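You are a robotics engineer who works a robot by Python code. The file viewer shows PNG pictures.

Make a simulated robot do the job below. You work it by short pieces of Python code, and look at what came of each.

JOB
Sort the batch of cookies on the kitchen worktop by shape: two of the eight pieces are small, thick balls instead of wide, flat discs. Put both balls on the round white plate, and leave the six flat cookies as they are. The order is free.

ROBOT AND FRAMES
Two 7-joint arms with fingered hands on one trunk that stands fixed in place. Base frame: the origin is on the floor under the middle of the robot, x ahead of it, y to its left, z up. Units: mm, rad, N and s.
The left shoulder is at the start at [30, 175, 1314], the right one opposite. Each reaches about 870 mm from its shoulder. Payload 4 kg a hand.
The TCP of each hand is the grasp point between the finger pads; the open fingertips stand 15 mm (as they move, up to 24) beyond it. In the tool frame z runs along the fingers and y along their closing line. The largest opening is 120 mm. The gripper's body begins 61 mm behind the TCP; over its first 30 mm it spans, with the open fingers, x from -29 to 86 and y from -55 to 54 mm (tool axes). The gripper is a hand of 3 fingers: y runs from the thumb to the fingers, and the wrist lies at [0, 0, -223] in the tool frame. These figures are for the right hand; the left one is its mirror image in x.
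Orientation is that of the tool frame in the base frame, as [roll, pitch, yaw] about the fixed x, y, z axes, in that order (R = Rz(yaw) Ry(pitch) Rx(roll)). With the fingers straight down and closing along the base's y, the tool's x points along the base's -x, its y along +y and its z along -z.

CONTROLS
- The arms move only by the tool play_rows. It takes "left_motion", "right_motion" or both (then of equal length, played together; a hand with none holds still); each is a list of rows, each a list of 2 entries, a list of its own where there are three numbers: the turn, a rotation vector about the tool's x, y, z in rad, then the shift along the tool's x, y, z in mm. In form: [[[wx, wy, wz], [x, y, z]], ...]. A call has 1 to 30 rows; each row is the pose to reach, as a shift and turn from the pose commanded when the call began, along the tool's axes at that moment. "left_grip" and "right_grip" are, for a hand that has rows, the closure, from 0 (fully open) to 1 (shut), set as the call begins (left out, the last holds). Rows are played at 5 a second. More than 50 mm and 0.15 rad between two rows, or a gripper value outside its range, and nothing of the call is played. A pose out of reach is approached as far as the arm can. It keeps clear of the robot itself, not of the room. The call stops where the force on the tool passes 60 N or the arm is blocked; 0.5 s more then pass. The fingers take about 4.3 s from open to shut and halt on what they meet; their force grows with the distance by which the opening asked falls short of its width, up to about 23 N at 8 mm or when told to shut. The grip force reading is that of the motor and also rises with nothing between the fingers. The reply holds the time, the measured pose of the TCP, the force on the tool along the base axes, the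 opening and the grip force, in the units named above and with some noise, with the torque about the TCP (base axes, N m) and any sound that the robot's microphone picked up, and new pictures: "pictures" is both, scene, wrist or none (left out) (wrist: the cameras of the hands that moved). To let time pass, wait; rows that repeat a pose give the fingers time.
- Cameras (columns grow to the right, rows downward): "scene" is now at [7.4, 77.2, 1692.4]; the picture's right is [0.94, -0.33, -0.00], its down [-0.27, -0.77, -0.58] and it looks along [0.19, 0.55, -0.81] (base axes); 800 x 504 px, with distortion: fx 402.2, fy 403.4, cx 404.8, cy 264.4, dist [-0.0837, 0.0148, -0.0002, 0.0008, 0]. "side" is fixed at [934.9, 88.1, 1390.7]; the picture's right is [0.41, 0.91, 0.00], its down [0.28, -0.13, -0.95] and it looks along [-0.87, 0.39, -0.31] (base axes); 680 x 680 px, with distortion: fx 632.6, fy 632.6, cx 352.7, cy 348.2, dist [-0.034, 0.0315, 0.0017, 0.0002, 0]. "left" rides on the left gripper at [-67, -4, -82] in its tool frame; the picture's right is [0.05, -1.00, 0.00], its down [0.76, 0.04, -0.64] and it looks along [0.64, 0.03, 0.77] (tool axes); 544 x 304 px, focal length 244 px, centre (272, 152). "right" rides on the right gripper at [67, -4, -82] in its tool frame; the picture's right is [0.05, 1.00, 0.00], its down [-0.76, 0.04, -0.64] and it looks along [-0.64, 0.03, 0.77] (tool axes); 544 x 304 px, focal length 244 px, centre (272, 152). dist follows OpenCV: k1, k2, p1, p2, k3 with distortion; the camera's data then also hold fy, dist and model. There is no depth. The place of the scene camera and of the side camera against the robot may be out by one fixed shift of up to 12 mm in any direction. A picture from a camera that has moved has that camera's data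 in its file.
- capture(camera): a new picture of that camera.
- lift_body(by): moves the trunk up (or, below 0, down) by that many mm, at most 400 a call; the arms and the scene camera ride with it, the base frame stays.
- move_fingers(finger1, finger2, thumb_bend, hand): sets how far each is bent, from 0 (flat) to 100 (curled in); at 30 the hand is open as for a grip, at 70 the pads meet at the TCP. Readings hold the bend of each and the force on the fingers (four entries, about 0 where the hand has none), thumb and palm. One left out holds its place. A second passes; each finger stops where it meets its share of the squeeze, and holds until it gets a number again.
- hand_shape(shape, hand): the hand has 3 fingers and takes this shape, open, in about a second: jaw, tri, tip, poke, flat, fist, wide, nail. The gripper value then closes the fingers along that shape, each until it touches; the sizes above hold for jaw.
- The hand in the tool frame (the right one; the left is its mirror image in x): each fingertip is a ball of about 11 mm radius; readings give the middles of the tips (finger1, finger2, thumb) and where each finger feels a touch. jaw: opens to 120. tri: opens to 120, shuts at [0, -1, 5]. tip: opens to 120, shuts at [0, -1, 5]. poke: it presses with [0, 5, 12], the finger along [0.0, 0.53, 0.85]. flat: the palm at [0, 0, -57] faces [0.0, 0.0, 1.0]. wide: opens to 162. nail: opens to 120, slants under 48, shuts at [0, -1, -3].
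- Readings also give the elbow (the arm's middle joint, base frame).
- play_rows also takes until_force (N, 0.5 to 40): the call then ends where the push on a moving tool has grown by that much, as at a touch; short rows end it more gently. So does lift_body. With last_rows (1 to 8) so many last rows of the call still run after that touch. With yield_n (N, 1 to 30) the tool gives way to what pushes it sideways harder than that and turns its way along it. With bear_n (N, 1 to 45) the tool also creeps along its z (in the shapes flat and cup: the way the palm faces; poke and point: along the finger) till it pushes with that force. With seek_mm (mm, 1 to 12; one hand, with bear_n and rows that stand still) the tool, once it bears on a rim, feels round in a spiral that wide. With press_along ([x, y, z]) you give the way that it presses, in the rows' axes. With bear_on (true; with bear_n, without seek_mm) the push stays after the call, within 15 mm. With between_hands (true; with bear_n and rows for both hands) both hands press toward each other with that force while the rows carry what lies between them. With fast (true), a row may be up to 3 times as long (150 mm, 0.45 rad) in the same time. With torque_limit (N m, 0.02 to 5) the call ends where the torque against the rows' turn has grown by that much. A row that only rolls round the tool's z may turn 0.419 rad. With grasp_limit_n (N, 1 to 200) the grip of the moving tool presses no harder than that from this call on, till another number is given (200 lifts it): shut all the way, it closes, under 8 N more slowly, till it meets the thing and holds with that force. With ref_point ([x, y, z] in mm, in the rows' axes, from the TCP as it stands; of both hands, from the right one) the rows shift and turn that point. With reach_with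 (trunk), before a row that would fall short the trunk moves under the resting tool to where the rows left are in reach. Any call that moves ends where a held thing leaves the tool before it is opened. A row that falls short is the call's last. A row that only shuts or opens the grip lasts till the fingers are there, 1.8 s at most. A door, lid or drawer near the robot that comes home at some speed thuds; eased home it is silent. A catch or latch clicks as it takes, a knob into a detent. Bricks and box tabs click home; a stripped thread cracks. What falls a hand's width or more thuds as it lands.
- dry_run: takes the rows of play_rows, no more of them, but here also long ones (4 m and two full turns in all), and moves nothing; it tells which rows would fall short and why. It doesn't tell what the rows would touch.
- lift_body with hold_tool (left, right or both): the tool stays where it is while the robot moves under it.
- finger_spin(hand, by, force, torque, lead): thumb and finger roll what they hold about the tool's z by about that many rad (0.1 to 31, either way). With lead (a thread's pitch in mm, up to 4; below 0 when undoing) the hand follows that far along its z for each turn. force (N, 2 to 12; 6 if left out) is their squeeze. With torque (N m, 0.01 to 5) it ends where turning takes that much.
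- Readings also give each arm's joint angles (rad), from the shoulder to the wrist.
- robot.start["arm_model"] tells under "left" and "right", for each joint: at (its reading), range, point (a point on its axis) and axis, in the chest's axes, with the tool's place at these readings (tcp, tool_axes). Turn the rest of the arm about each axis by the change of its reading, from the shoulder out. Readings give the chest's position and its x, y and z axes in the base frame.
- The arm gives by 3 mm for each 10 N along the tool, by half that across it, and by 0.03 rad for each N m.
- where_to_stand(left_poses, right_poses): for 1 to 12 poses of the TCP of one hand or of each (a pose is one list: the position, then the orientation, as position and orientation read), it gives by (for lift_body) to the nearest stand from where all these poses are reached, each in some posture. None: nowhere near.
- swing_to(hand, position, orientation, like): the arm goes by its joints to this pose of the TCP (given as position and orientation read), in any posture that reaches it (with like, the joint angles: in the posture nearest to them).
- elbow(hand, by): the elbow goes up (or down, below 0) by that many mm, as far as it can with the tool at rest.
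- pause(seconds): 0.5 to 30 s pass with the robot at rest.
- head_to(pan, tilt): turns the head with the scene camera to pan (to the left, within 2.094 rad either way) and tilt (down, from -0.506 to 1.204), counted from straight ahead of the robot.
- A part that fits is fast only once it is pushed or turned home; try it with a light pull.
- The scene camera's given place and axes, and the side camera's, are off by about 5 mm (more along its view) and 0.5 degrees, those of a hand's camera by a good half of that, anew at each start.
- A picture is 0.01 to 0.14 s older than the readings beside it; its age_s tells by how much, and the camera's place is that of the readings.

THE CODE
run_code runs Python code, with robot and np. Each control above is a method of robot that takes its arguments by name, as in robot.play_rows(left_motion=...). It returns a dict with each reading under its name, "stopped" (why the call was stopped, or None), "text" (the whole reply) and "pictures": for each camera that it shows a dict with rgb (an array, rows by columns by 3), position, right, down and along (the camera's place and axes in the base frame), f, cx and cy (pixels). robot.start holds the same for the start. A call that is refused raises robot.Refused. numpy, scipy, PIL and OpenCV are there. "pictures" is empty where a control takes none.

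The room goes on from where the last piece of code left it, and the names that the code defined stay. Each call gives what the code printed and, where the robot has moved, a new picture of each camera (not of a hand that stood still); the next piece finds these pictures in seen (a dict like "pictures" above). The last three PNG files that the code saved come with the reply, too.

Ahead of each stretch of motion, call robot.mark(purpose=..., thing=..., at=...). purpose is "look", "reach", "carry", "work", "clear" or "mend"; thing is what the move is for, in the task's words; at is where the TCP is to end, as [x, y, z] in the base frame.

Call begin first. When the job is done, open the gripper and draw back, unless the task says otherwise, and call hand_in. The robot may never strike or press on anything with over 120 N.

Request:
begin()

```text
The code runs in /workdir/runs/start0.
t: 0.0
left_position: [38.8, 562.8, 1209.8]
left_orientation: [-3.142, 0.001, -3.141]
left_ft_force: [0.2, 0.2, 0.8]
left_torque: [-0.01, 0.02, 0.0]
left_grip_width: 119.7
left_grasp_force: 0.0
left_shape: jaw
left_bend: [30.0, 30.0, 30.0]
left_finger forces: [0.0, 0.0, 0.1, 0.0, 0.0, 0.0]
left_fingertips: [[-14.6, 71.1, 4.9], [14.7, 70.4, 5.0], [-0.5, -72.3, 3.2]]
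left_joint angles: [1.388, -0.028, -0.155, 2.009, -0.019, 0.812, 0.038]
left_elbow: [26.7, 317.5, 1617.9]
right_position: [439.6, 81.1, 1186.8]
right_orientation: [-3.141, -0.001, 3.141]
right_ft_force: [0.8, -1.0, 0.1]
right_torque: [0.01, -0.01, 0.01]
right_grip_width: 119.9
right_grasp_force: 0.1
right_shape: jaw
right_bend: [30.0, 30.0, 30.0]
right_finger forces: [0.1, 0.0, 0.0, 0.0, 0.1, 0.0]
right_fingertips: [[15.2, 70.5, 5.7], [-15.9, 70.4, 5.2], [-0.2, -71.6, 3.1]]
right_joint angles: [-0.457, 0.799, 0.188, 1.627, -0.508, 0.998, -0.63]
right_elbow: [261.4, -129.9, 1550.5]
trunk travel left (down, up): [-376.0, 164.0]
chest position: [-0.1, 0.9, 1314.2]
chest axes: [[1.0, 0.0, -0.0002], [0.0, 1.0, -0.0001], [0.0002, 0.0001, 1.0]]
head pan, tilt: [1.234, 0.951]
at 0 s; pictures: scene, right, left, side
```

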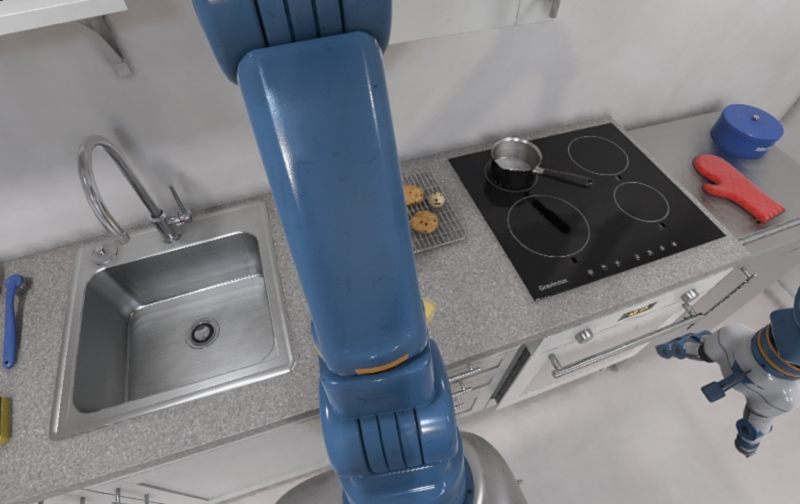

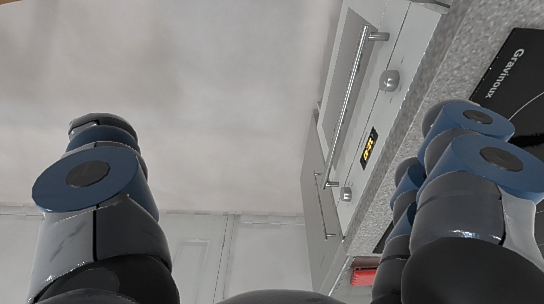

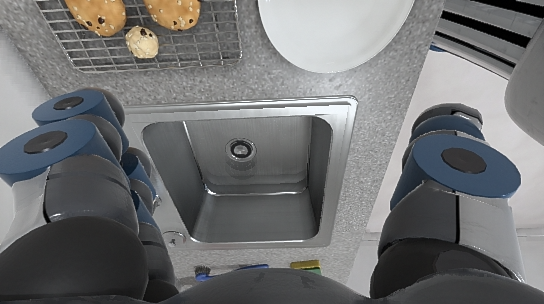

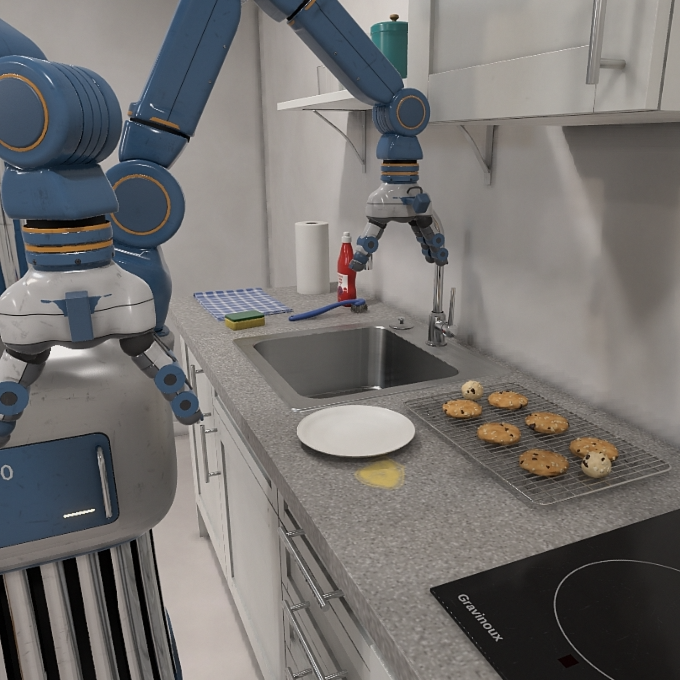

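```python
from PIL import Image
import cv2, json
S=robot.start
print(S.keys())
for k,p in S['pictures'].items():
    print(k,{a:(b if a!='rgb' else b.shape) for a,b in p.items()})
print(S['arm_model'])
P0=S['pictures']
def crop(p,box,s,name):
    im=Image.fromarray(np.asarray(p['rgb']).astype(np.uint8)).crop(box)
    im=im.resize((int(im.width*s),int(im.height*s)),Image.BICUBIC); im.save(name)
crop(P0['side'],(280,350,680,530),3.5,'a.png')
crop(P0['left'],(0,0,544,152),2.6,'b.png')
crop(P0['scene'],(380,140,520,340),5,'c.png')
```

```text
dict_keys(['stopped', 'text', 't', 'left_position', 'left_orientation', 'left_ft_force', 'left_torque', 'left_grip_width', 'left_grasp_force', 'left_shape', 'left_bend', 'left_finger forces', 'left_fingertips', 'left_joint angles', 'left_elbow', 'right_position', 'right_orientation', 'right_ft_force', 'right_torque', 'right_grip_width', 'right_grasp_force', 'right_shape', 'right_bend', 'right_finger forces', 'right_fingertips', 'right_joint angles', 'right_elbow', 'trunk travel left (down, up)', 'chest position', 'chest axes', 'head pan, tilt', 'pictures', 'arm_model'])
scene {'position': array([   7.4,   77.2, 1692.4]), 'right': array([ 9.436e-01, -3.311e-01, -2.000e-04]), 'down': array([-0.2695, -0.7678, -0.5812]), 'along': array([ 0.1923,  0.5485, -0.8137]), 'f': 402.2, 'cx': 404.8, 'cy': 264.4, 'fy': 403.4, 'dist': array([-0.0837,  0.0148, -0.0002,  0.0008,  0.    ]), 'model': 'radial', 'age_s': 0.047, 'rgb': (504, 800, 3)}
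right {'position': array([ 372.3,   77.9, 1267.6]), 'right': array([-5.370e-02,  9.986e-01,  4.000e-04]), 'down': array([0.764 , 0.0408, 0.6439]), 'along': array([ 0.6429,  0.0349, -0.7651]), 'f': 243.5, 'cx': 272.0, 'cy': 152.0, 'age_s': 0.026, 'rgb': (304, 544, 3)}
left {'position': array([ 105.1,  558. , 1291.4]), 'right': array([-0.0551, -0.9984,  0.001 ]), 'down': array([-0.7639,  0.0428,  0.6438]), 'along': array([-0.6429,  0.0347, -0.7651]), 'f': 243.5, 'cx': 272.0, 'cy': 152.0, 'age_s': 0.027, 'rgb': (304, 544, 3)}
side {'position': array([ 934.9,   88.1, 1390.7]), 'right': array([0.4093, 0.9124, 0.    ]), 'down': array([ 0.2802, -0.1257, -0.9517]), 'along': array([-0.8683,  0.3895, -0.3071]), 'f': 632.6, 'cx': 352.7, 'cy': 348.2, 'fy': 632.6, 'dist': array([-0.034 ,  0.0315,  0.0017,  0.0002,  0.    ]), 'model': 'radial', 'age_s': 0.032, 'rgb': (680, 680, 3)}
{'left': {'at': [1.38666, -0.0288, -0.15586, 2.00818, -0.01902, 0.8121, 0.03822], 'range': [[-2.25147, 2.25147], [-1.46608, 2.05949], [-2.56563, 2.56563], [0.03491, 2.56563], [-2.86234, 2.86234], [-2.00713, 2.00713], [-3.00197, 3.00197]], 'point': [[29.7, 120.1, -150.1], [29.7, 174.9, 0.2], [29.1, 206.5, 94.9], [28.9, 314.3, 304.6], [31.9, 410.3, 263.1], [37.7, 561.8, 119.3], [37.7, 561.8, 49.3]], 'axis': [[-0.0002, 0.3428, 0.9394], [-0.9831, 0.172, -0.063], [0.0055, -0.3162, -0.9487], [-0.9996, 0.025, -0.0141], [-0.0279, -0.7252, 0.688], [-0.9993, 0.0382, -0.0003], [-0.0003, 0.0, 1.0]], 'slides': [False, False, False, False, False, False, False], 'tcp': [37.8, 561.8, -103.3], 'tool_axes': [[-1.0, 0.0, -0.0003], [0.0, 1.0, 0.0], [0.0003, 0.0, -1.0]]}, 'right': {'at': [-0.4564, 0.79901, 0.18884, 1.62647, -0.50789, 0.99833, -0.63006], 'range': [[-2.25147, 2.25147], [-1.46608, 2.05949], [-2.56563, 2.56563], [0.03491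, 2.56563], [-2.86234, 2.86234], [-2.00713, 2.00713], [-3.00197, 3.00197]], 'point': [[29.7, -120.2, -150.1], [29.7, -175.1, 0.2], [93.9, -169.4, 76.4], [262.9, -131.4, 236.3], [335.8, -61.2, 209.5], [439.3, 80.7, 96.4], [439.3, 80.7, 26.4]], 'axis': [[0.0002, 0.343, -0.9394], [-0.4408, 0.8432, 0.3078], [0.6432, 0.0575, 0.7636], [-0.5505, 0.7278, 0.4089], [0.4956, 0.6791, -0.5415], [-0.8078, 0.5895, 0.0001], [0.0001, 0.0003, -1.0]], 'slides': [False, False, False, False, False, False, False], 'tcp': [439.3, 80.8, -126.2], 'tool_axes': [[-1.0, 0.0003, -0.0001], [0.0003, 1.0, 0.0003], [0.0001, 0.0003, -1.0]]}}
at 0 s; pictures: a.png, b.png, c.png
```

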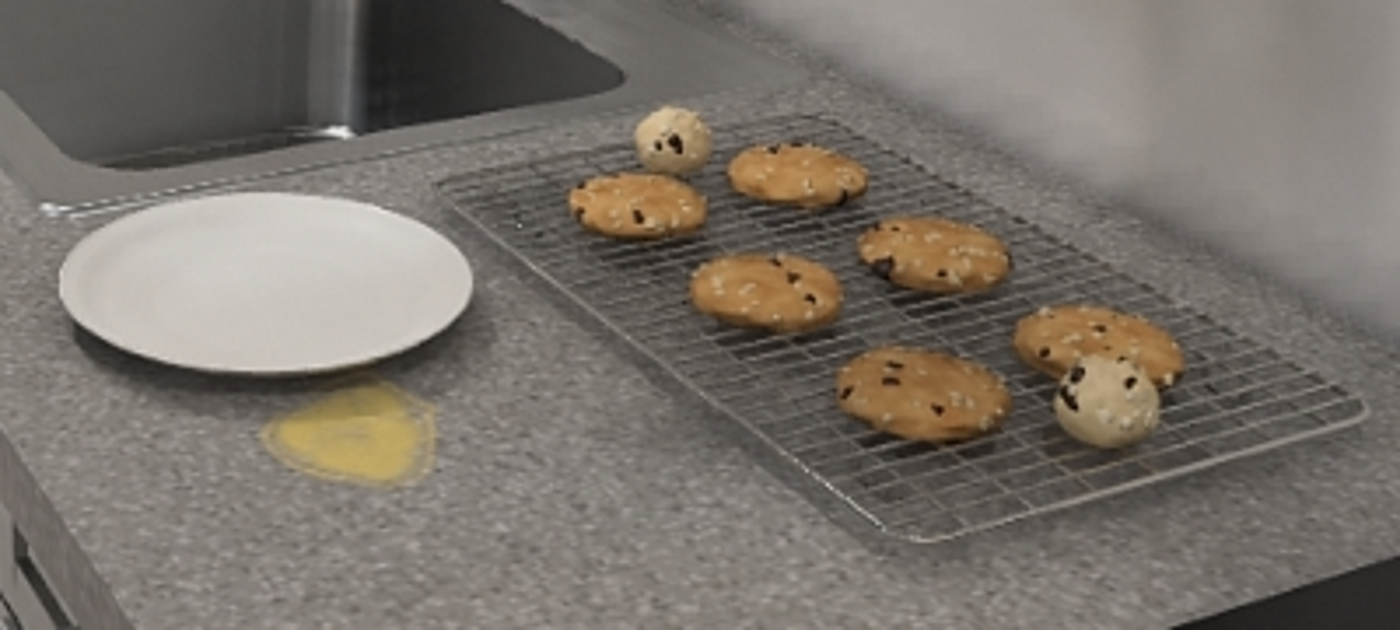

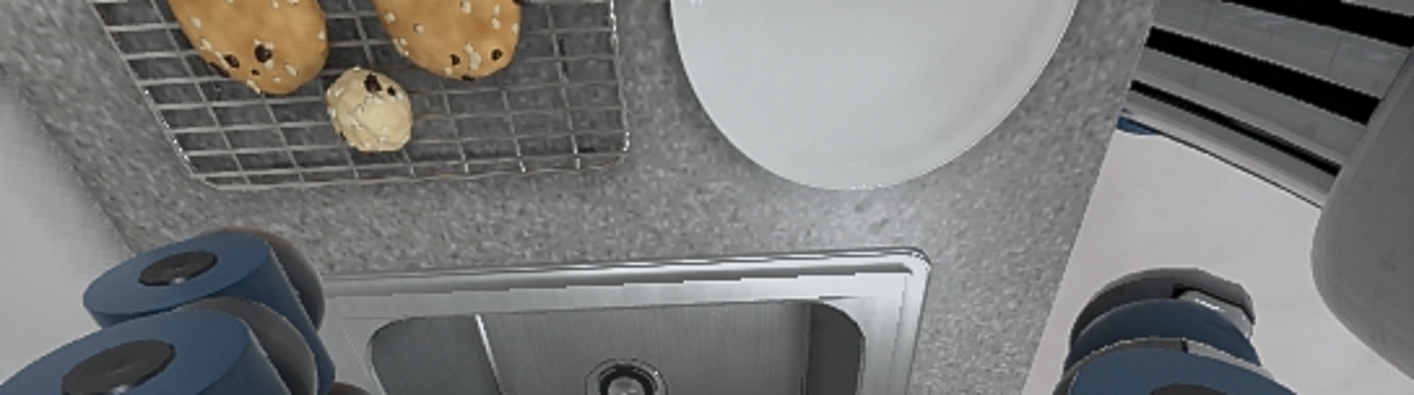

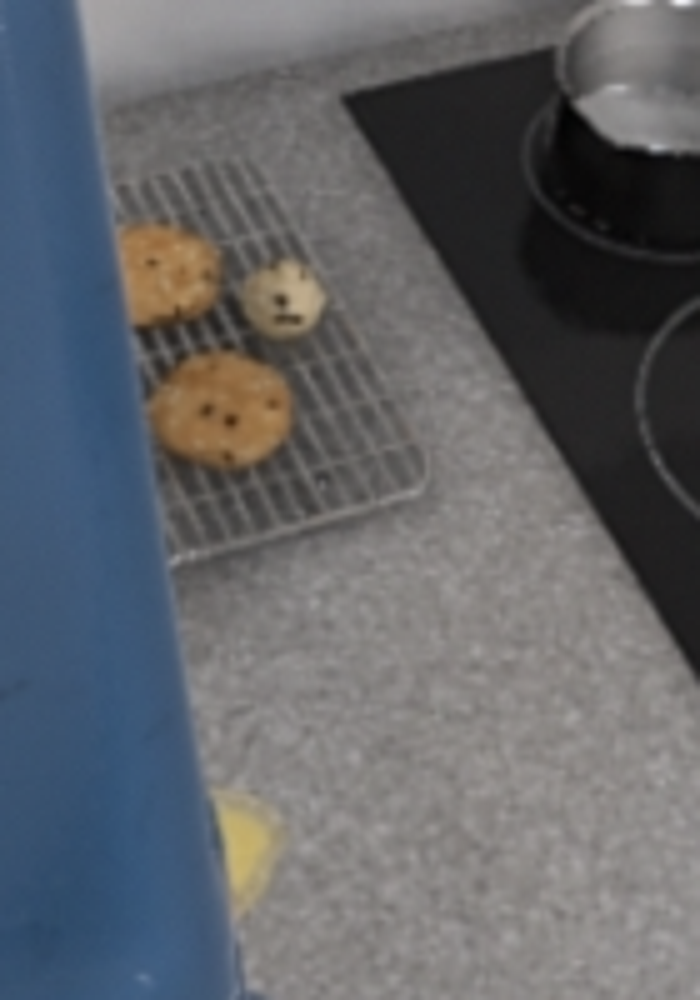

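```python
from scipy.spatial.transform import Rotation as Rot
def ray(p,u,v):
    fx=p['f']; fy=p.get('fy',fx)
    K=np.array([[fx,0,p['cx']],[0,fy,p['cy']],[0,0,1.]])
    d=np.array(p.get('dist',np.zeros(5)),float)
    xy=cv2.undistortPoints(np.array([[[u,v]]],float),K,d)[0,0]
    r=xy[0]*np.array(p['right'])+xy[1]*np.array(p['down'])+np.array(p['along'])
    return np.array(p['position'],float), r/np.linalg.norm(r)
def proj(p,X):
    X=np.atleast_2d(np.array(X,float))-np.array(p['position'])
    C=np.stack([X@np.array(p['right']),X@np.array(p['down']),X@np.array(p['along'])],1)
    fx=p['f']; fy=p.get('fy',fx)
    K=np.array([[fx,0,p['cx']],[0,fy,p['cy']],[0,0,1.]])
    d=np.array(p.get('dist',np.zeros(5)),float)
    return cv2.projectPoints(C,np.zeros(3),np.zeros(3),K,d)[0][:,0]
def tri(*obs):
    A=np.zeros((3,3));b=np.zeros(3);R=[]
    for p,u,v in obs:
        o,r=ray(p,u,v);M=np.eye(3)-np.outer(r,r);A+=M;b+=M@o;R.append((o,M))
    X=np.linalg.solve(A,b)
    return X.round(1),[round(float(np.linalg.norm(M@(X-o))),1) for o,M in R]
def onz(p,u,v,z):
    o,r=ray(p,u,v);return o+r*(z-o[2])/r[2]
sd,sc,lf=P0['side'],P0['scene'],P0['left']
s_=lambda x,y:(sd,280+x/3.5-.5,350+y/3.5-.5)
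l_=lambda x,y:(lf,x/2.6-.5,y/2.6-.5)
c_=lambda x,y:(sc,380+x/5-.5,140+y/5-.5)
A,e=tri(s_(674,141),l_(369,110));print('A',A,e)
B,e=tri(s_(1107,402),c_(284,300));print('B',B,e)
print('dA',77/3.5/632.6*np.dot(A-sd['position'],sd['along']),'dB',102/3.5/632.6*np.dot(B-sd['position'],sd['along']))
print('cookie',tri(s_(924,392),c_(222,409)))
print('rack corner near hob front',tri(s_(912,541),c_(424,487)))
print('rack corner sink front',tri(s_(436,187),l_(622,160)))
print('hob corner',tri((sd,430,589),(sc,534,299)))
print('sink corner',tri(s_(48,213),l_(925,252)))
for z in (900,910,920,930,940):
    pts=np.array([onz(*s_(x,y),z) for x,y in [(60,285),(270,192),(473,285),(270,373),(130,350),(410,345),(130,220),(410,222)]])
    pl=np.array([onz(*l_(x,y),z) for x,y in [(672,10),(700,100),(760,165),(850,189),(950,160),(1030,85),(1075,5)]])
    def circ(p):
        M=np.c_[2*p[:,:2],np.ones(len(p))];s=np.linalg.lstsq(M,(p[:,:2]**2).sum(1),rcond=None)[0];return s[:2].round(1),np.sqrt(s[2]+s[0]**2+s[1]**2).round(1)
    print(z,circ(pts),circ(pl))
```

```text
A [ 20.8 738.4 952.9] [4.0, 4.0]
B [328.9 748.1 946.5] [1.0, 1.0]
dA 41.08753038254821 dB 42.36787373650693
cookie (array([275.6, 697.5, 936.2]), [1.3, 1.3])
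rack corner near hob front (array([355.2, 625.4, 926.1]), [1.5, 1.5])
rack corner sink front (array([-17.4, 616. , 934.3]), [3.4, 3.4])
hob corner (array([432.2, 410.8, 917.6]), [2.3, 2.3])
sink corner (array([-92.9, 429.2, 922. ]), [0.6, 0.6])
900 (array([-19.1, 521.7]), np.float64(106.5)) (array([ 49.8, 473. ]), np.float64(107.3))
910 (array([3.000e-01, 5.129e+02]), np.float64(104.3)) (array([ 51.2, 475.2]), np.float64(104.6))
920 (array([ 19.8, 504.1]), np.float64(102.1)) (array([ 52.6, 477.3]), np.float64(101.8))
930 (array([ 39.2, 495.2]), np.float64(100.0)) (array([ 54. , 479.5]), np.float64(99.1))
940 (array([ 58.7, 486.4]), np.float64(97.8)) (array([ 55.4, 481.7]), np.float64(96.4))
at 0 s; pictures: none, as the robot has not moved
```

```python
def avg(cam,n=6):
    ps=[robot.capture(camera=cam)['pictures'][cam] for _ in range(n)]
    p=dict(ps[-1]);p['rgb']=np.mean([q['rgb'] for q in ps],0).round().astype(np.uint8)
    for k in('position','right','down','along'): p[k]=np.mean([q[k] for q in ps],0)
    return p
sd=avg('side');lf=avg('left');sc=avg('scene')
def ortho(p,z,x0,x1,y0,y1,s=3,grid=50):
    xs=np.arange(x0,x1,1/s);ys=np.arange(y1,y0,-1/s)
    X,Y=np.meshgrid(xs,ys)
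    uv=proj(p,np.c_[X.ravel(),Y.ravel(),np.full(X.size,z)]).reshape(*X.shape,2).astype(np.float32)
    im=cv2.remap(np.asarray(p['rgb'],np.uint8),uv[...,0],uv[...,1],cv2.INTER_CUBIC).copy()
    for x in range(int(np.ceil(x0/grid)*grid),x1,grid):
        cv2.line(im,(int((x-x0)*s),0),(int((x-x0)*s),im.shape[0]),(0,255,255),1);cv2.putText(im,str(x),(int((x-x0)*s)+2,12),0,.45,(255,0,0),1)
    for y in range(int(np.ceil(y0/grid)*grid),y1,grid):
        cv2.line(im,(0,int((y1-y)*s)),(im.shape[1],int((y1-y)*s)),(0,255,255),1);cv2.putText(im,str(y),(2,int((y1-y)*s)-2),0,.45,(255,0,0),1)
    return im
Image.fromarray(ortho(sd,936,-60,400,600,900,2.5)).save('a.png')
Image.fromarray(np.hstack([ortho(lf,938,-60,140,600,900,3),ortho(sc,936,200,400,600,900,3)])).save('b.png')
for nm,(x,y) in dict(c1=(638,205),c2=(798,174),c3=(766,292),c4=(934,255),c5=(924,392),c6=(1099,347)).items(): print(nm,onz(*s_(x,y),936).round(0))
print('handle',tri((sd,592,83),(sc,553,16)))
print('door split bottom',tri((sd,594,111),(sc,516,24)))
Image.fromarray(np.vstack([cv2.resize(sc['rgb'][0:100,360:640],None,fx=4,fy=4),cv2.resize(sd['rgb'][0:200,400:680],None,fx=4,fy=4)])).save('c.png')
```

```text
c1 [ 52. 701. 936.]
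c2 [ 52. 802. 936.]
c3 [165. 698. 936.]
c4 [164. 799. 936.]
c5 [274. 700. 936.]
c6 [273. 800. 936.]
handle (array([ 411.9,  585.2, 1449.5]), [1.7, 1.7])
door split bottom (array([ 378.2,  624.3, 1425.6]), [1.4, 1.4])
at 0 s; pictures: a.png, b.png, c.png
```

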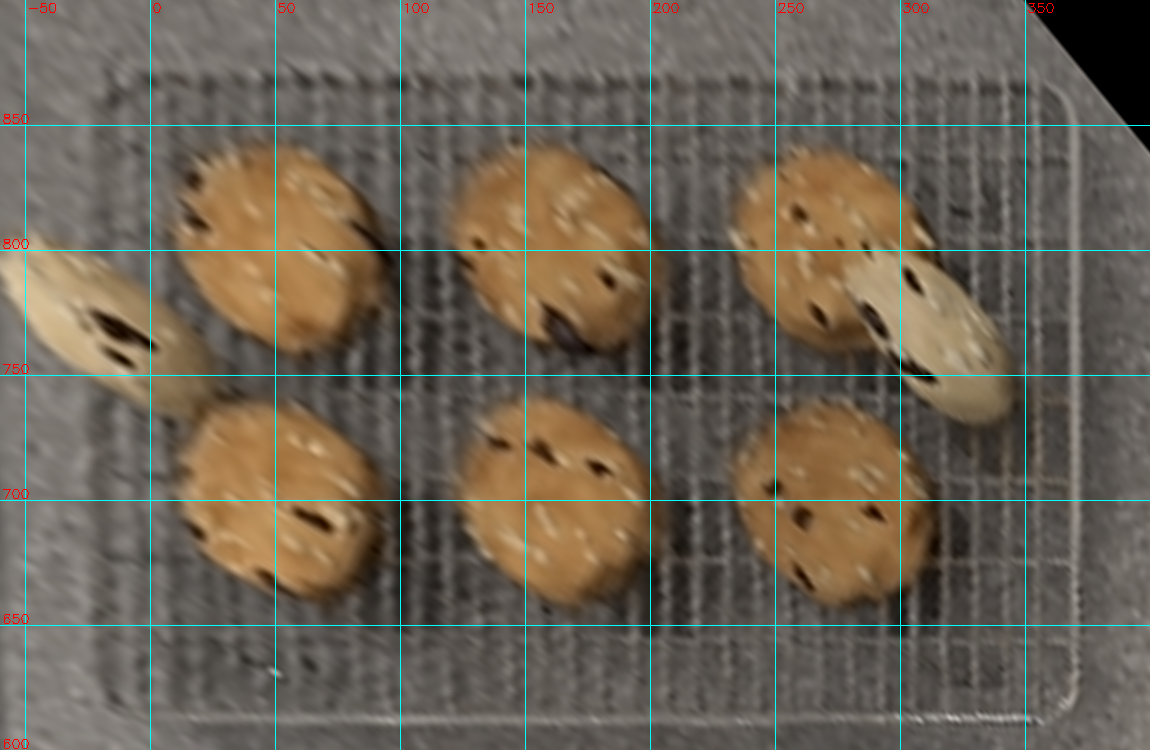

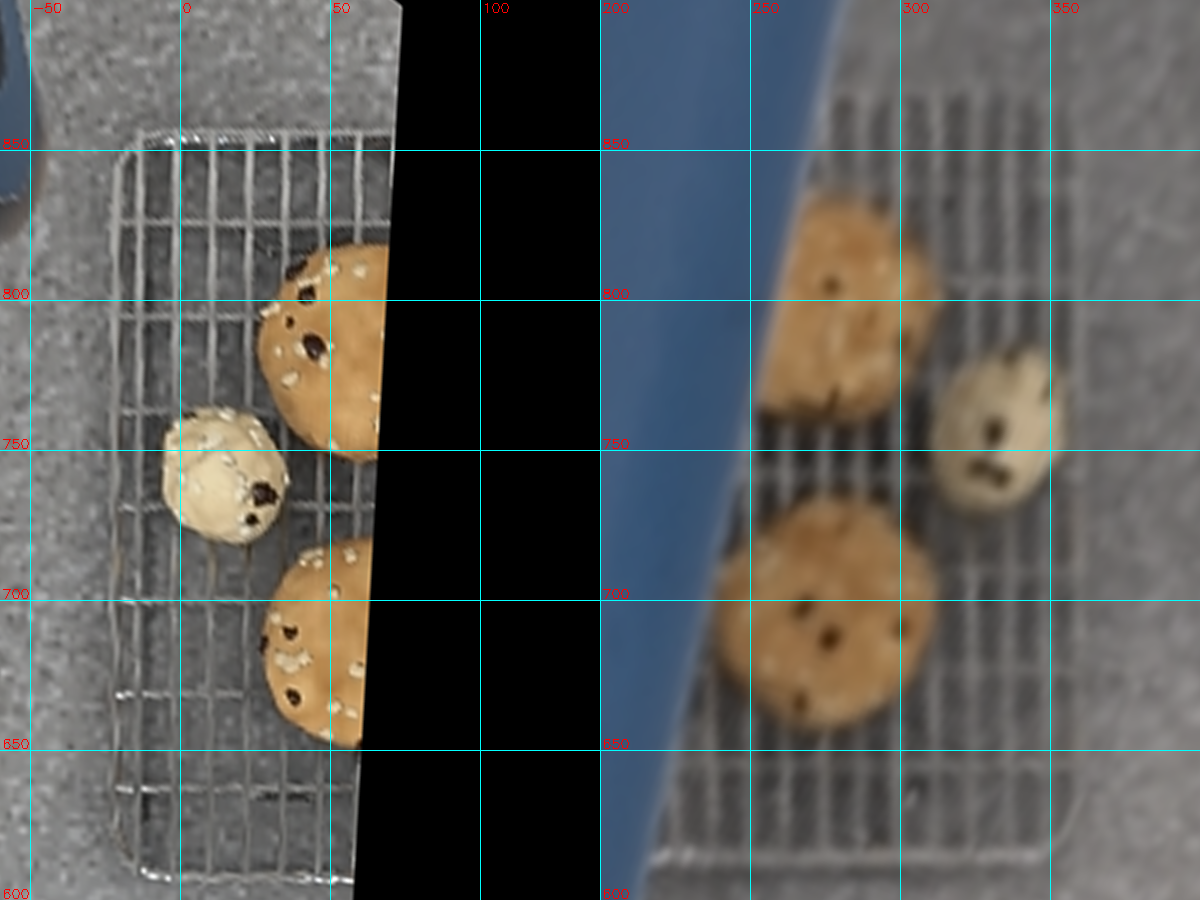

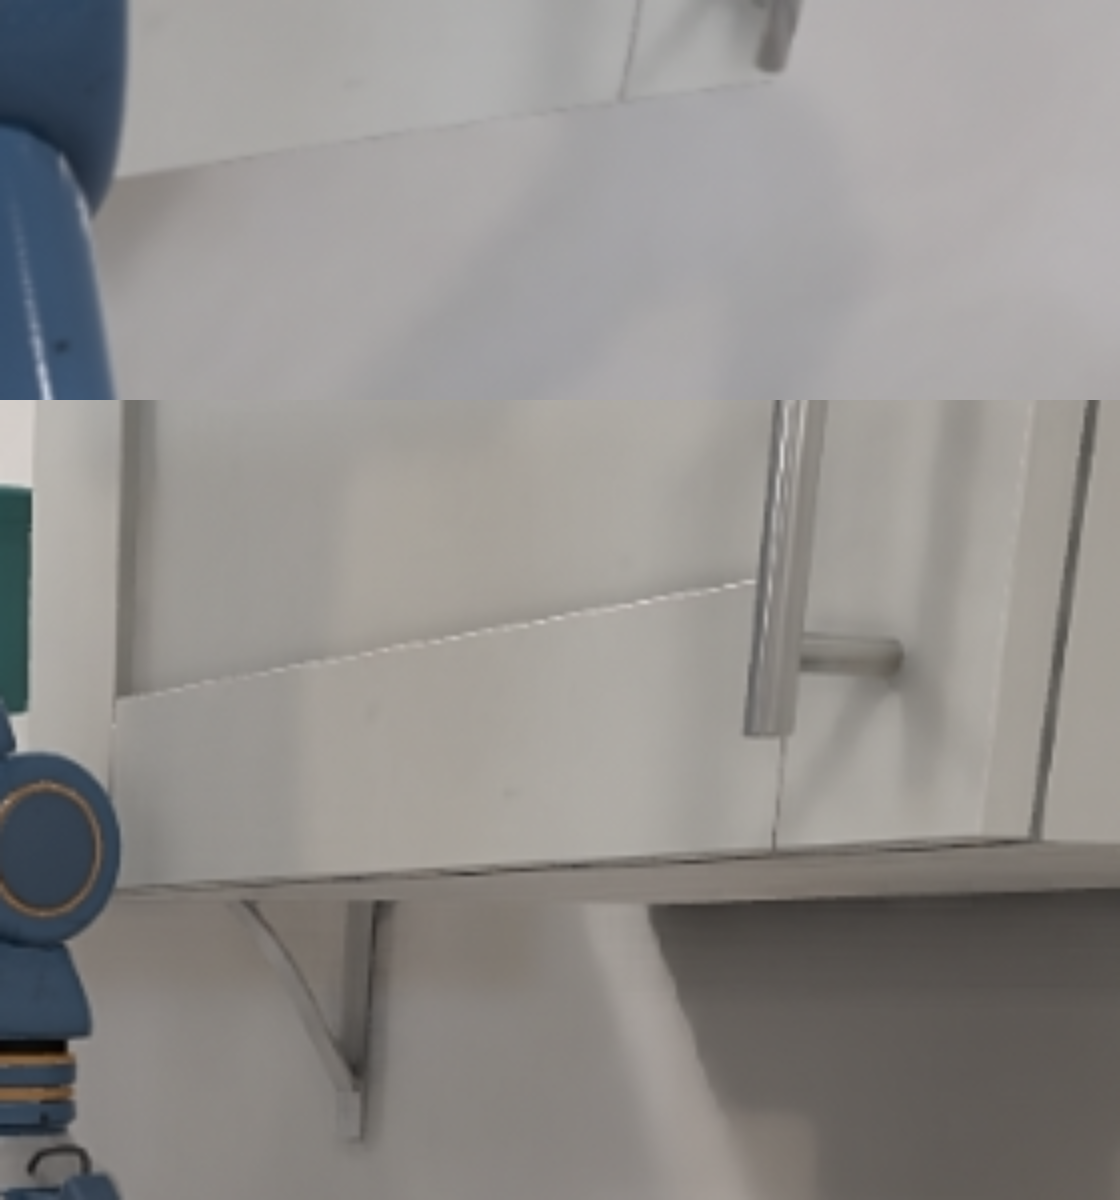

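```python
from scipy.interpolate import PchipInterpolator
from scipy.spatial.transform import Slerp
R0=Rot.from_matrix(np.diag([-1.,1,-1]))
def ori(yaw,tx=0,ty=0):
    # yaw about vertical (deg); tx,ty: fingers lean toward +x,+y (deg)
    return Rot.from_rotvec(np.radians([ty,-tx,0]))*Rot.from_euler('z',yaw,degrees=True)*R0
def rel(p0,r0,poses):
    return [[(r0.inv()*r).as_rotvec().tolist(), r0.inv().apply(np.array(p,float)-p0).tolist()] for p,r in poses]
cmd=[np.array([38.2,562.5,1210.3]),R0]
def ony(p,u,v,y):
    o,r=ray(p,u,v);return o+r*(y-o[1])/r[1]
print('cab left edge',ony(sd,408,60,622),'bottom',ony(sd,432,121,622))
up=np.array([0,0,150.])
test=[(np.array([18,735,1030])+up,ori(90)),(np.array([18,735,960])+up,ori(90)),(np.array([18,735,1020])+up,ori(90)),(np.array([28,484,950])+up,ori(0)),
      (np.array([322,728,1030])+up,ori(-90,5,12)),(np.array([329,745,958])+up,ori(-90,5,12)),(np.array([322,728,1020])+up,ori(-90,5,12)),(np.array([85,484,950])+up,ori(0))]
r=robot.dry_run(left_motion=rel(*cmd,test));print(r['text'])
```

```text
cab left edge [ -37.63195011  622.         1522.35272016] bottom [  43.63562257  622.         1426.45644101]
every row is in reach
left fingertips at the last pose, as now bent (base frame): [[100.0, 554.0, 1095.0], [70.0, 554.0, 1095.0], [85.0, 411.0, 1097.0]]
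at 0 s; pictures: scene, side
```

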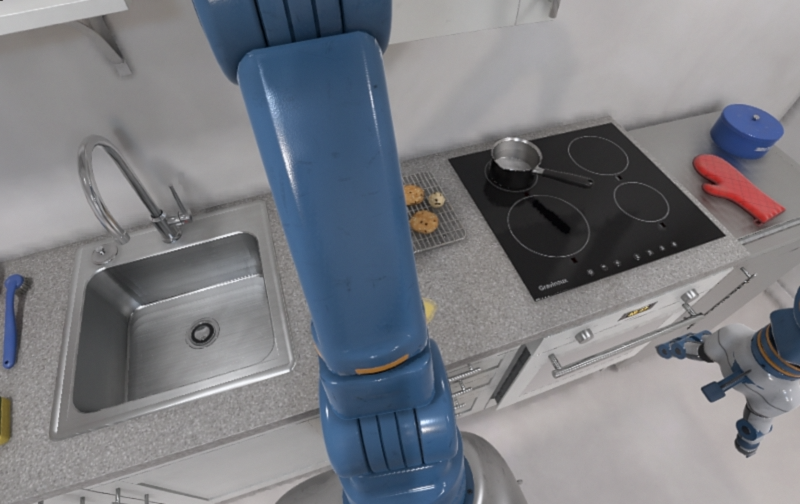

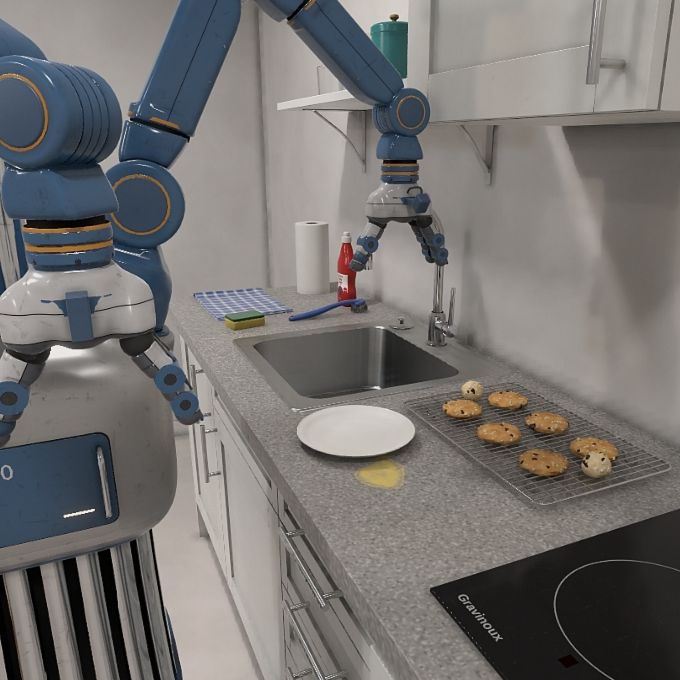

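```python
def path(wps,step=32,astep=0.135,ramp=2.0,nmin=3):
    P=np.array([cmd[0]]+[np.array(w[0],float) for w in wps]);Rs=[cmd[1]]+[w[1] for w in wps]
    d=[max(np.linalg.norm(P[i+1]-P[i])/step,(Rs[i].inv()*Rs[i+1]).magnitude()/astep,1e-3) for i in range(len(wps))]
    s=np.r_[0,np.cumsum(d)]
    fp=PchipInterpolator(s,P);fr=Slerp(s,Rot.concatenate(Rs))
    n=max(nmin,int(np.ceil(s[-1]+ramp)))
    t=np.linspace(0,n,n*50+1);v=np.clip(np.minimum(t,n-t)/ramp,0,1);c=np.cumsum(v);c/=c[-1]
    u=np.clip(c[50::50]*s[-1],0,s[-1])
    return [(fp(x),fr(x)) for x in u]
def show(r):
    print({k:r[k] for k in r if k in('t','stopped','chest position') or (k.startswith('left_'))})
def play(poses,**kw):
    r=robot.play_rows(left_motion=rel(*cmd,poses),**kw)
    if r['stopped']: cmd[:]=[np.array(r['left_position'],float),Rot.from_euler('xyz',r['left_orientation'])]
    else: cmd[:]=[np.array(poses[-1][0],float),poses[-1][1]]
    show(r);return r
robot.mark(purpose='reach',thing='ball at the sink end of the rack',at=[18,735,960])
r=robot.lift_body(by=-150);show(r)
if not r['stopped']:
    cs=[robot.capture(camera='left') for _ in range(1)]
    lf1=avg('left',4)
    cmd[0]=cmd[0]-up
    print(cmd[0],cs[0].keys())
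    if np.linalg.norm(cmd[0]-r['left_position'])<5:
        r=play(path([([24,690,1052],ori(68)),([18,735,1020],ori(90))]),left_grip=0.5)
        lf2=avg('left',4)
        crop(lf1,(0,0,544,304),2,'a.png');crop(lf2,(0,0,544,304),2.5,'b.png')
```

```text
{'stopped': None, 't': 2.4, 'left_position': [38.4, 562.0, 1060.8], 'left_orientation': [-3.142, 0.001, -3.141], 'left_ft_force': [-0.2, 0.1, 0.0], 'left_torque': [0.01, -0.04, -0.01], 'left_grip_width': 119.7, 'left_grasp_force': 0.0, 'left_shape': 'jaw', 'left_bend': [30.0, 30.0, 30.0], 'left_finger forces': [0.1, 0.1, 0.1, 0.0, 0.0, 0.0], 'left_fingertips': [[-14.6, 71.1, 4.9], [14.7, 70.4, 5.0], [-0.5, -72.3, 3.2]], 'left_joint angles': [1.433, -0.03, -0.112, 2.009, -0.017, 0.813, 0.035], 'left_elbow': [30.1, 313.2, 1467.2], 'chest position': [0.8, -0.5, 1164.5]}
[  38.2  562.5 1060.3] dict_keys(['stopped', 'text', 'taken', 'pictures'])
{'stopped': None, 't': 5.6, 'left_position': [17.5, 734.8, 1019.5], 'left_orientation': [3.139, -0.003, -1.572], 'left_ft_force': [-0.8, 0.1, -0.3], 'left_torque': [-0.01, 0.0, -0.01], 'left_grip_width': 59.9, 'left_grasp_force': 0.1, 'left_shape': 'jaw', 'left_bend': [50.0, 50.0, 50.0], 'left_finger forces': [0.1, 0.1, 0.0, 0.0, 0.0, 0.1], 'left_fingertips': [[-15.2, 41.1, 5.9], [14.5, 40.7, 4.7], [0.5, -41.9, 3.4]], 'left_joint angles': [1.4, 0.511, -0.318, 1.22, 0.206, 1.089, 1.422], 'left_elbow': [51.9, 447.4, 1354.8], 'chest position': [0.8, -0.6, 1164.4]}
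at 6 s; pictures: scene, right, left, side, a.png, b.png
```

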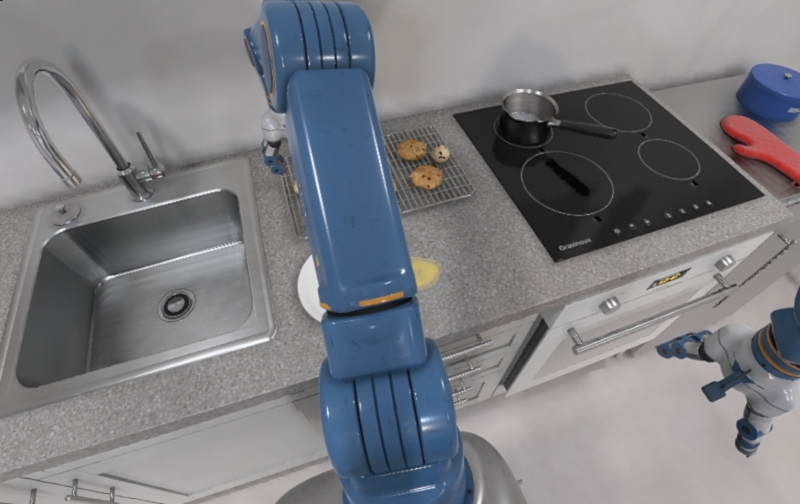

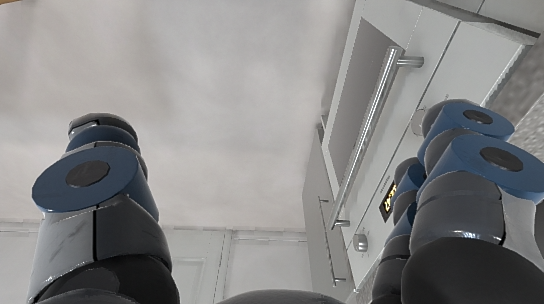

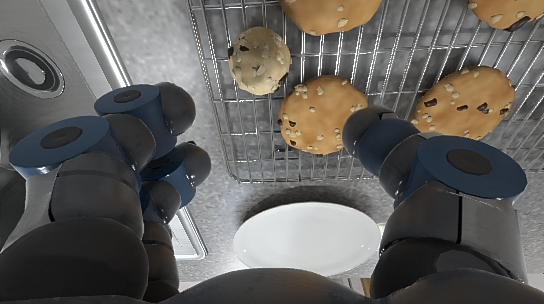

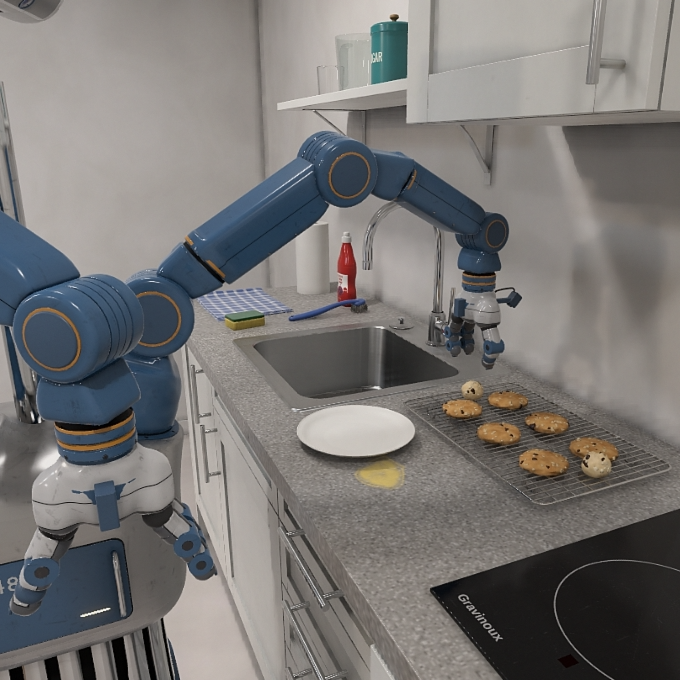

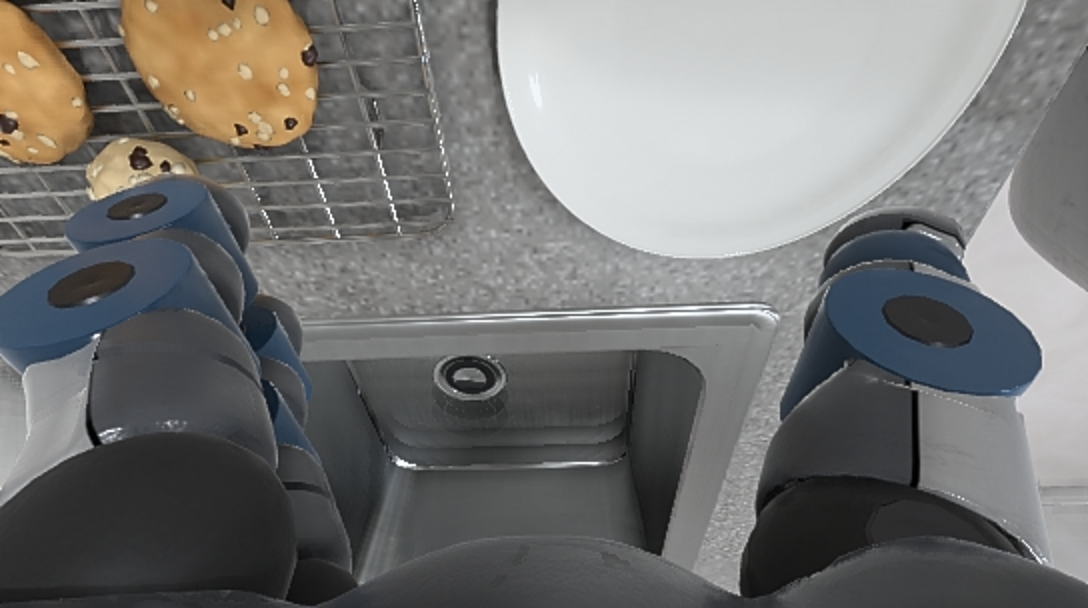

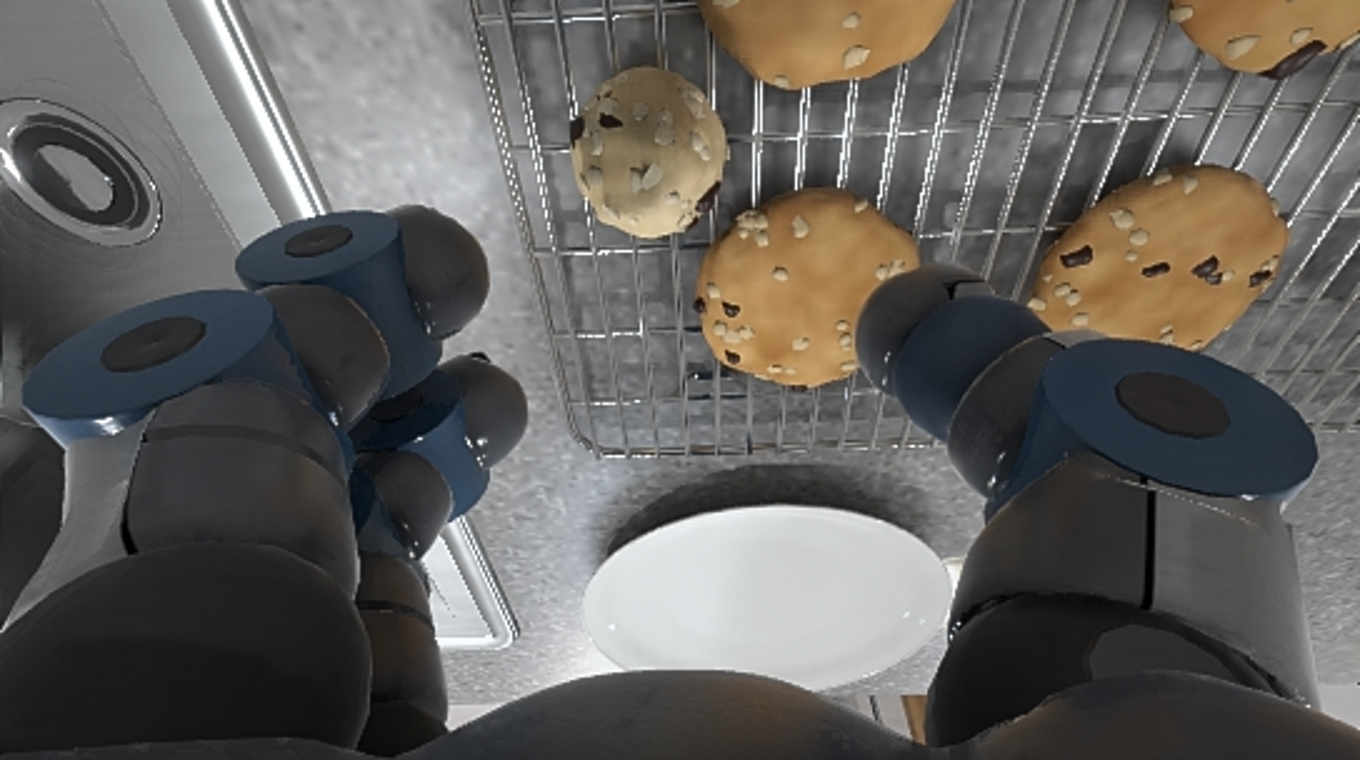

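```python
from scipy.optimize import least_squares
l1=lambda x,y:(lf1,x/2-.5,y/2-.5); l2=lambda x,y:(lf2,x/2.5-.5,y/2.5-.5)
def cone(obs):
    rs=np.array([ray(*o)[1] for o in obs]);n=np.linalg.lstsq(rs,np.ones(len(rs)),rcond=None)[0]
    c=1/np.linalg.norm(n);return np.array(obs[0][0]['position']),n*c,np.sqrt(1-c*c)
o,n,sn=cone([l2(*q) for q in [(648,67),(690,84),(718,115),(727,155),(718,195),(690,228),(650,238),(605,220),(578,185),(570,145),(582,108),(610,78)]])
for D in (38,39,40,41,42): print(D,(o+n*D/2/sn).round(1))
uv=proj(lf2,o+n*100)[0]
print('tri',tri((lf2,*uv),l_(369,110)))
print('chip c1 a',tri(l2(731,310),l1(240,130)),tri(l2(731,310),l_(456,60)))
print('chip c1 b',tri(l2(732,358),l1(291,124)),tri(l2(732,358),l_(496,55)))
print('rack corner',tri(l2(581,446),l1(443,226)),tri(l2(581,446),l_(619,162)))
print('ball chip',tri(l2(708,200),l1(139,158)),tri(l2(708,200),l_(372,83)))
obs=[l1(*q) for q in [(498,10),(502,100),(530,175),(600,238),(700,258),(800,238),(900,178),(980,88),(1024,10)]]+[l_(*q) for q in [(672,10),(700,100),(760,165),(850,189),(950,160),(1030,85),(1075,5)]]+[l2(*q) for q in [(583,606),(620,548),(700,515),(780,504),(860,514),(925,548),(951,595),(900,664),(620,664)]]
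def res(x): return [np.linalg.norm(onz(*q,x[2])[:2]-x[:2])-x[3] for q in obs]
s=least_squares(res,[55,480,935,98]);print('plate',s.x.round(1),np.round(s.fun,1))
# fingertip overlay as a check of the camera mount
Rm=Rot.from_euler('xyz',r['left_orientation']);tips=np.array(r['left_position'])+Rm.apply(r['left_fingertips'])
im=cv2.resize(lf2['rgb'],None,fx=2.5,fy=2.5,interpolation=cv2.INTER_CUBIC)
def sph(im,p,c,rad,s,col=(0,255,0),off=(0,0)):
    d=c-p['position'];L=np.linalg.norm(d);d/=L;a=np.cross(d,[1,0,0.1]);a/=np.linalg.norm(a);b=np.cross(d,a);sn=rad/L
    t=np.linspace(0,2*np.pi,40)[:,None];pts=p['position']+100*(d*np.sqrt(1-sn*sn)+sn*(a*np.cos(t)+b*np.sin(t)))
    cv2.polylines(im,[((proj(p,pts)+.5-off)*s).round().astype(np.int32)],True,col,1)
for t in tips: sph(im,lf2,t,11,2.5)
sph(im,lf2,o+n*20/sn,20,2.5)
Image.fromarray(im).save('a.png')
sd2=avg('side',4)
im=cv2.resize(sd2['rgb'][280:440,410:550],None,fx=6,fy=6,interpolation=cv2.INTER_CUBIC)
for t in tips: sph(im,sd2,t,11,6,off=(410,280))
sph(im,sd2,o+n*20/sn,20,6,off=(410,280))
Image.fromarray(im).save('b.png')
sc2=avg('scene',4)
```

```text
38 [ 11.1 748.3 952.6]
39 [ 10.9 746.8 948.7]
40 [ 10.6 745.4 944.8]
41 [ 10.3 744.  940.9]
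42 [ 10.  742.6 937. ]
tri (array([ 12.5, 742.9, 935.9]), [2.6, 2.6])
chip c1 a (array([ 34.1, 690.9, 933.7]), [2.4, 2.4]) (array([ 33.7, 690.2, 933.2]), [1.9, 1.9])
chip c1 b (array([ 34.6, 669.3, 931.6]), [2.5, 2.5]) (array([ 34.4, 669.5, 932.2]), [2.2, 2.2])
rack corner (array([-27.7, 617.2, 919.5]), [4.0, 4.0]) (array([-28.2, 617.1, 920.8]), [3.1, 3.1])
ball chip (array([ 27.6, 733. , 942.9]), [2.6, 2.6]) (array([ 27.3, 732.6, 942.6]), [2.1, 2.1])
plate [ 52.1 478.8 927.3 100.2] [ 0.3  0.6  1.5 -0.  -2.7 -1.5  0.2  0.9  2.1 -0.2 -1.  -1.4 -2.  -1.3
 -1.7 -0.4  2.6  3.2  1.2  1.  -0.6 -3.  -1.8  2.6  1.7]
at 6 s; pictures: a.png, b.png
```

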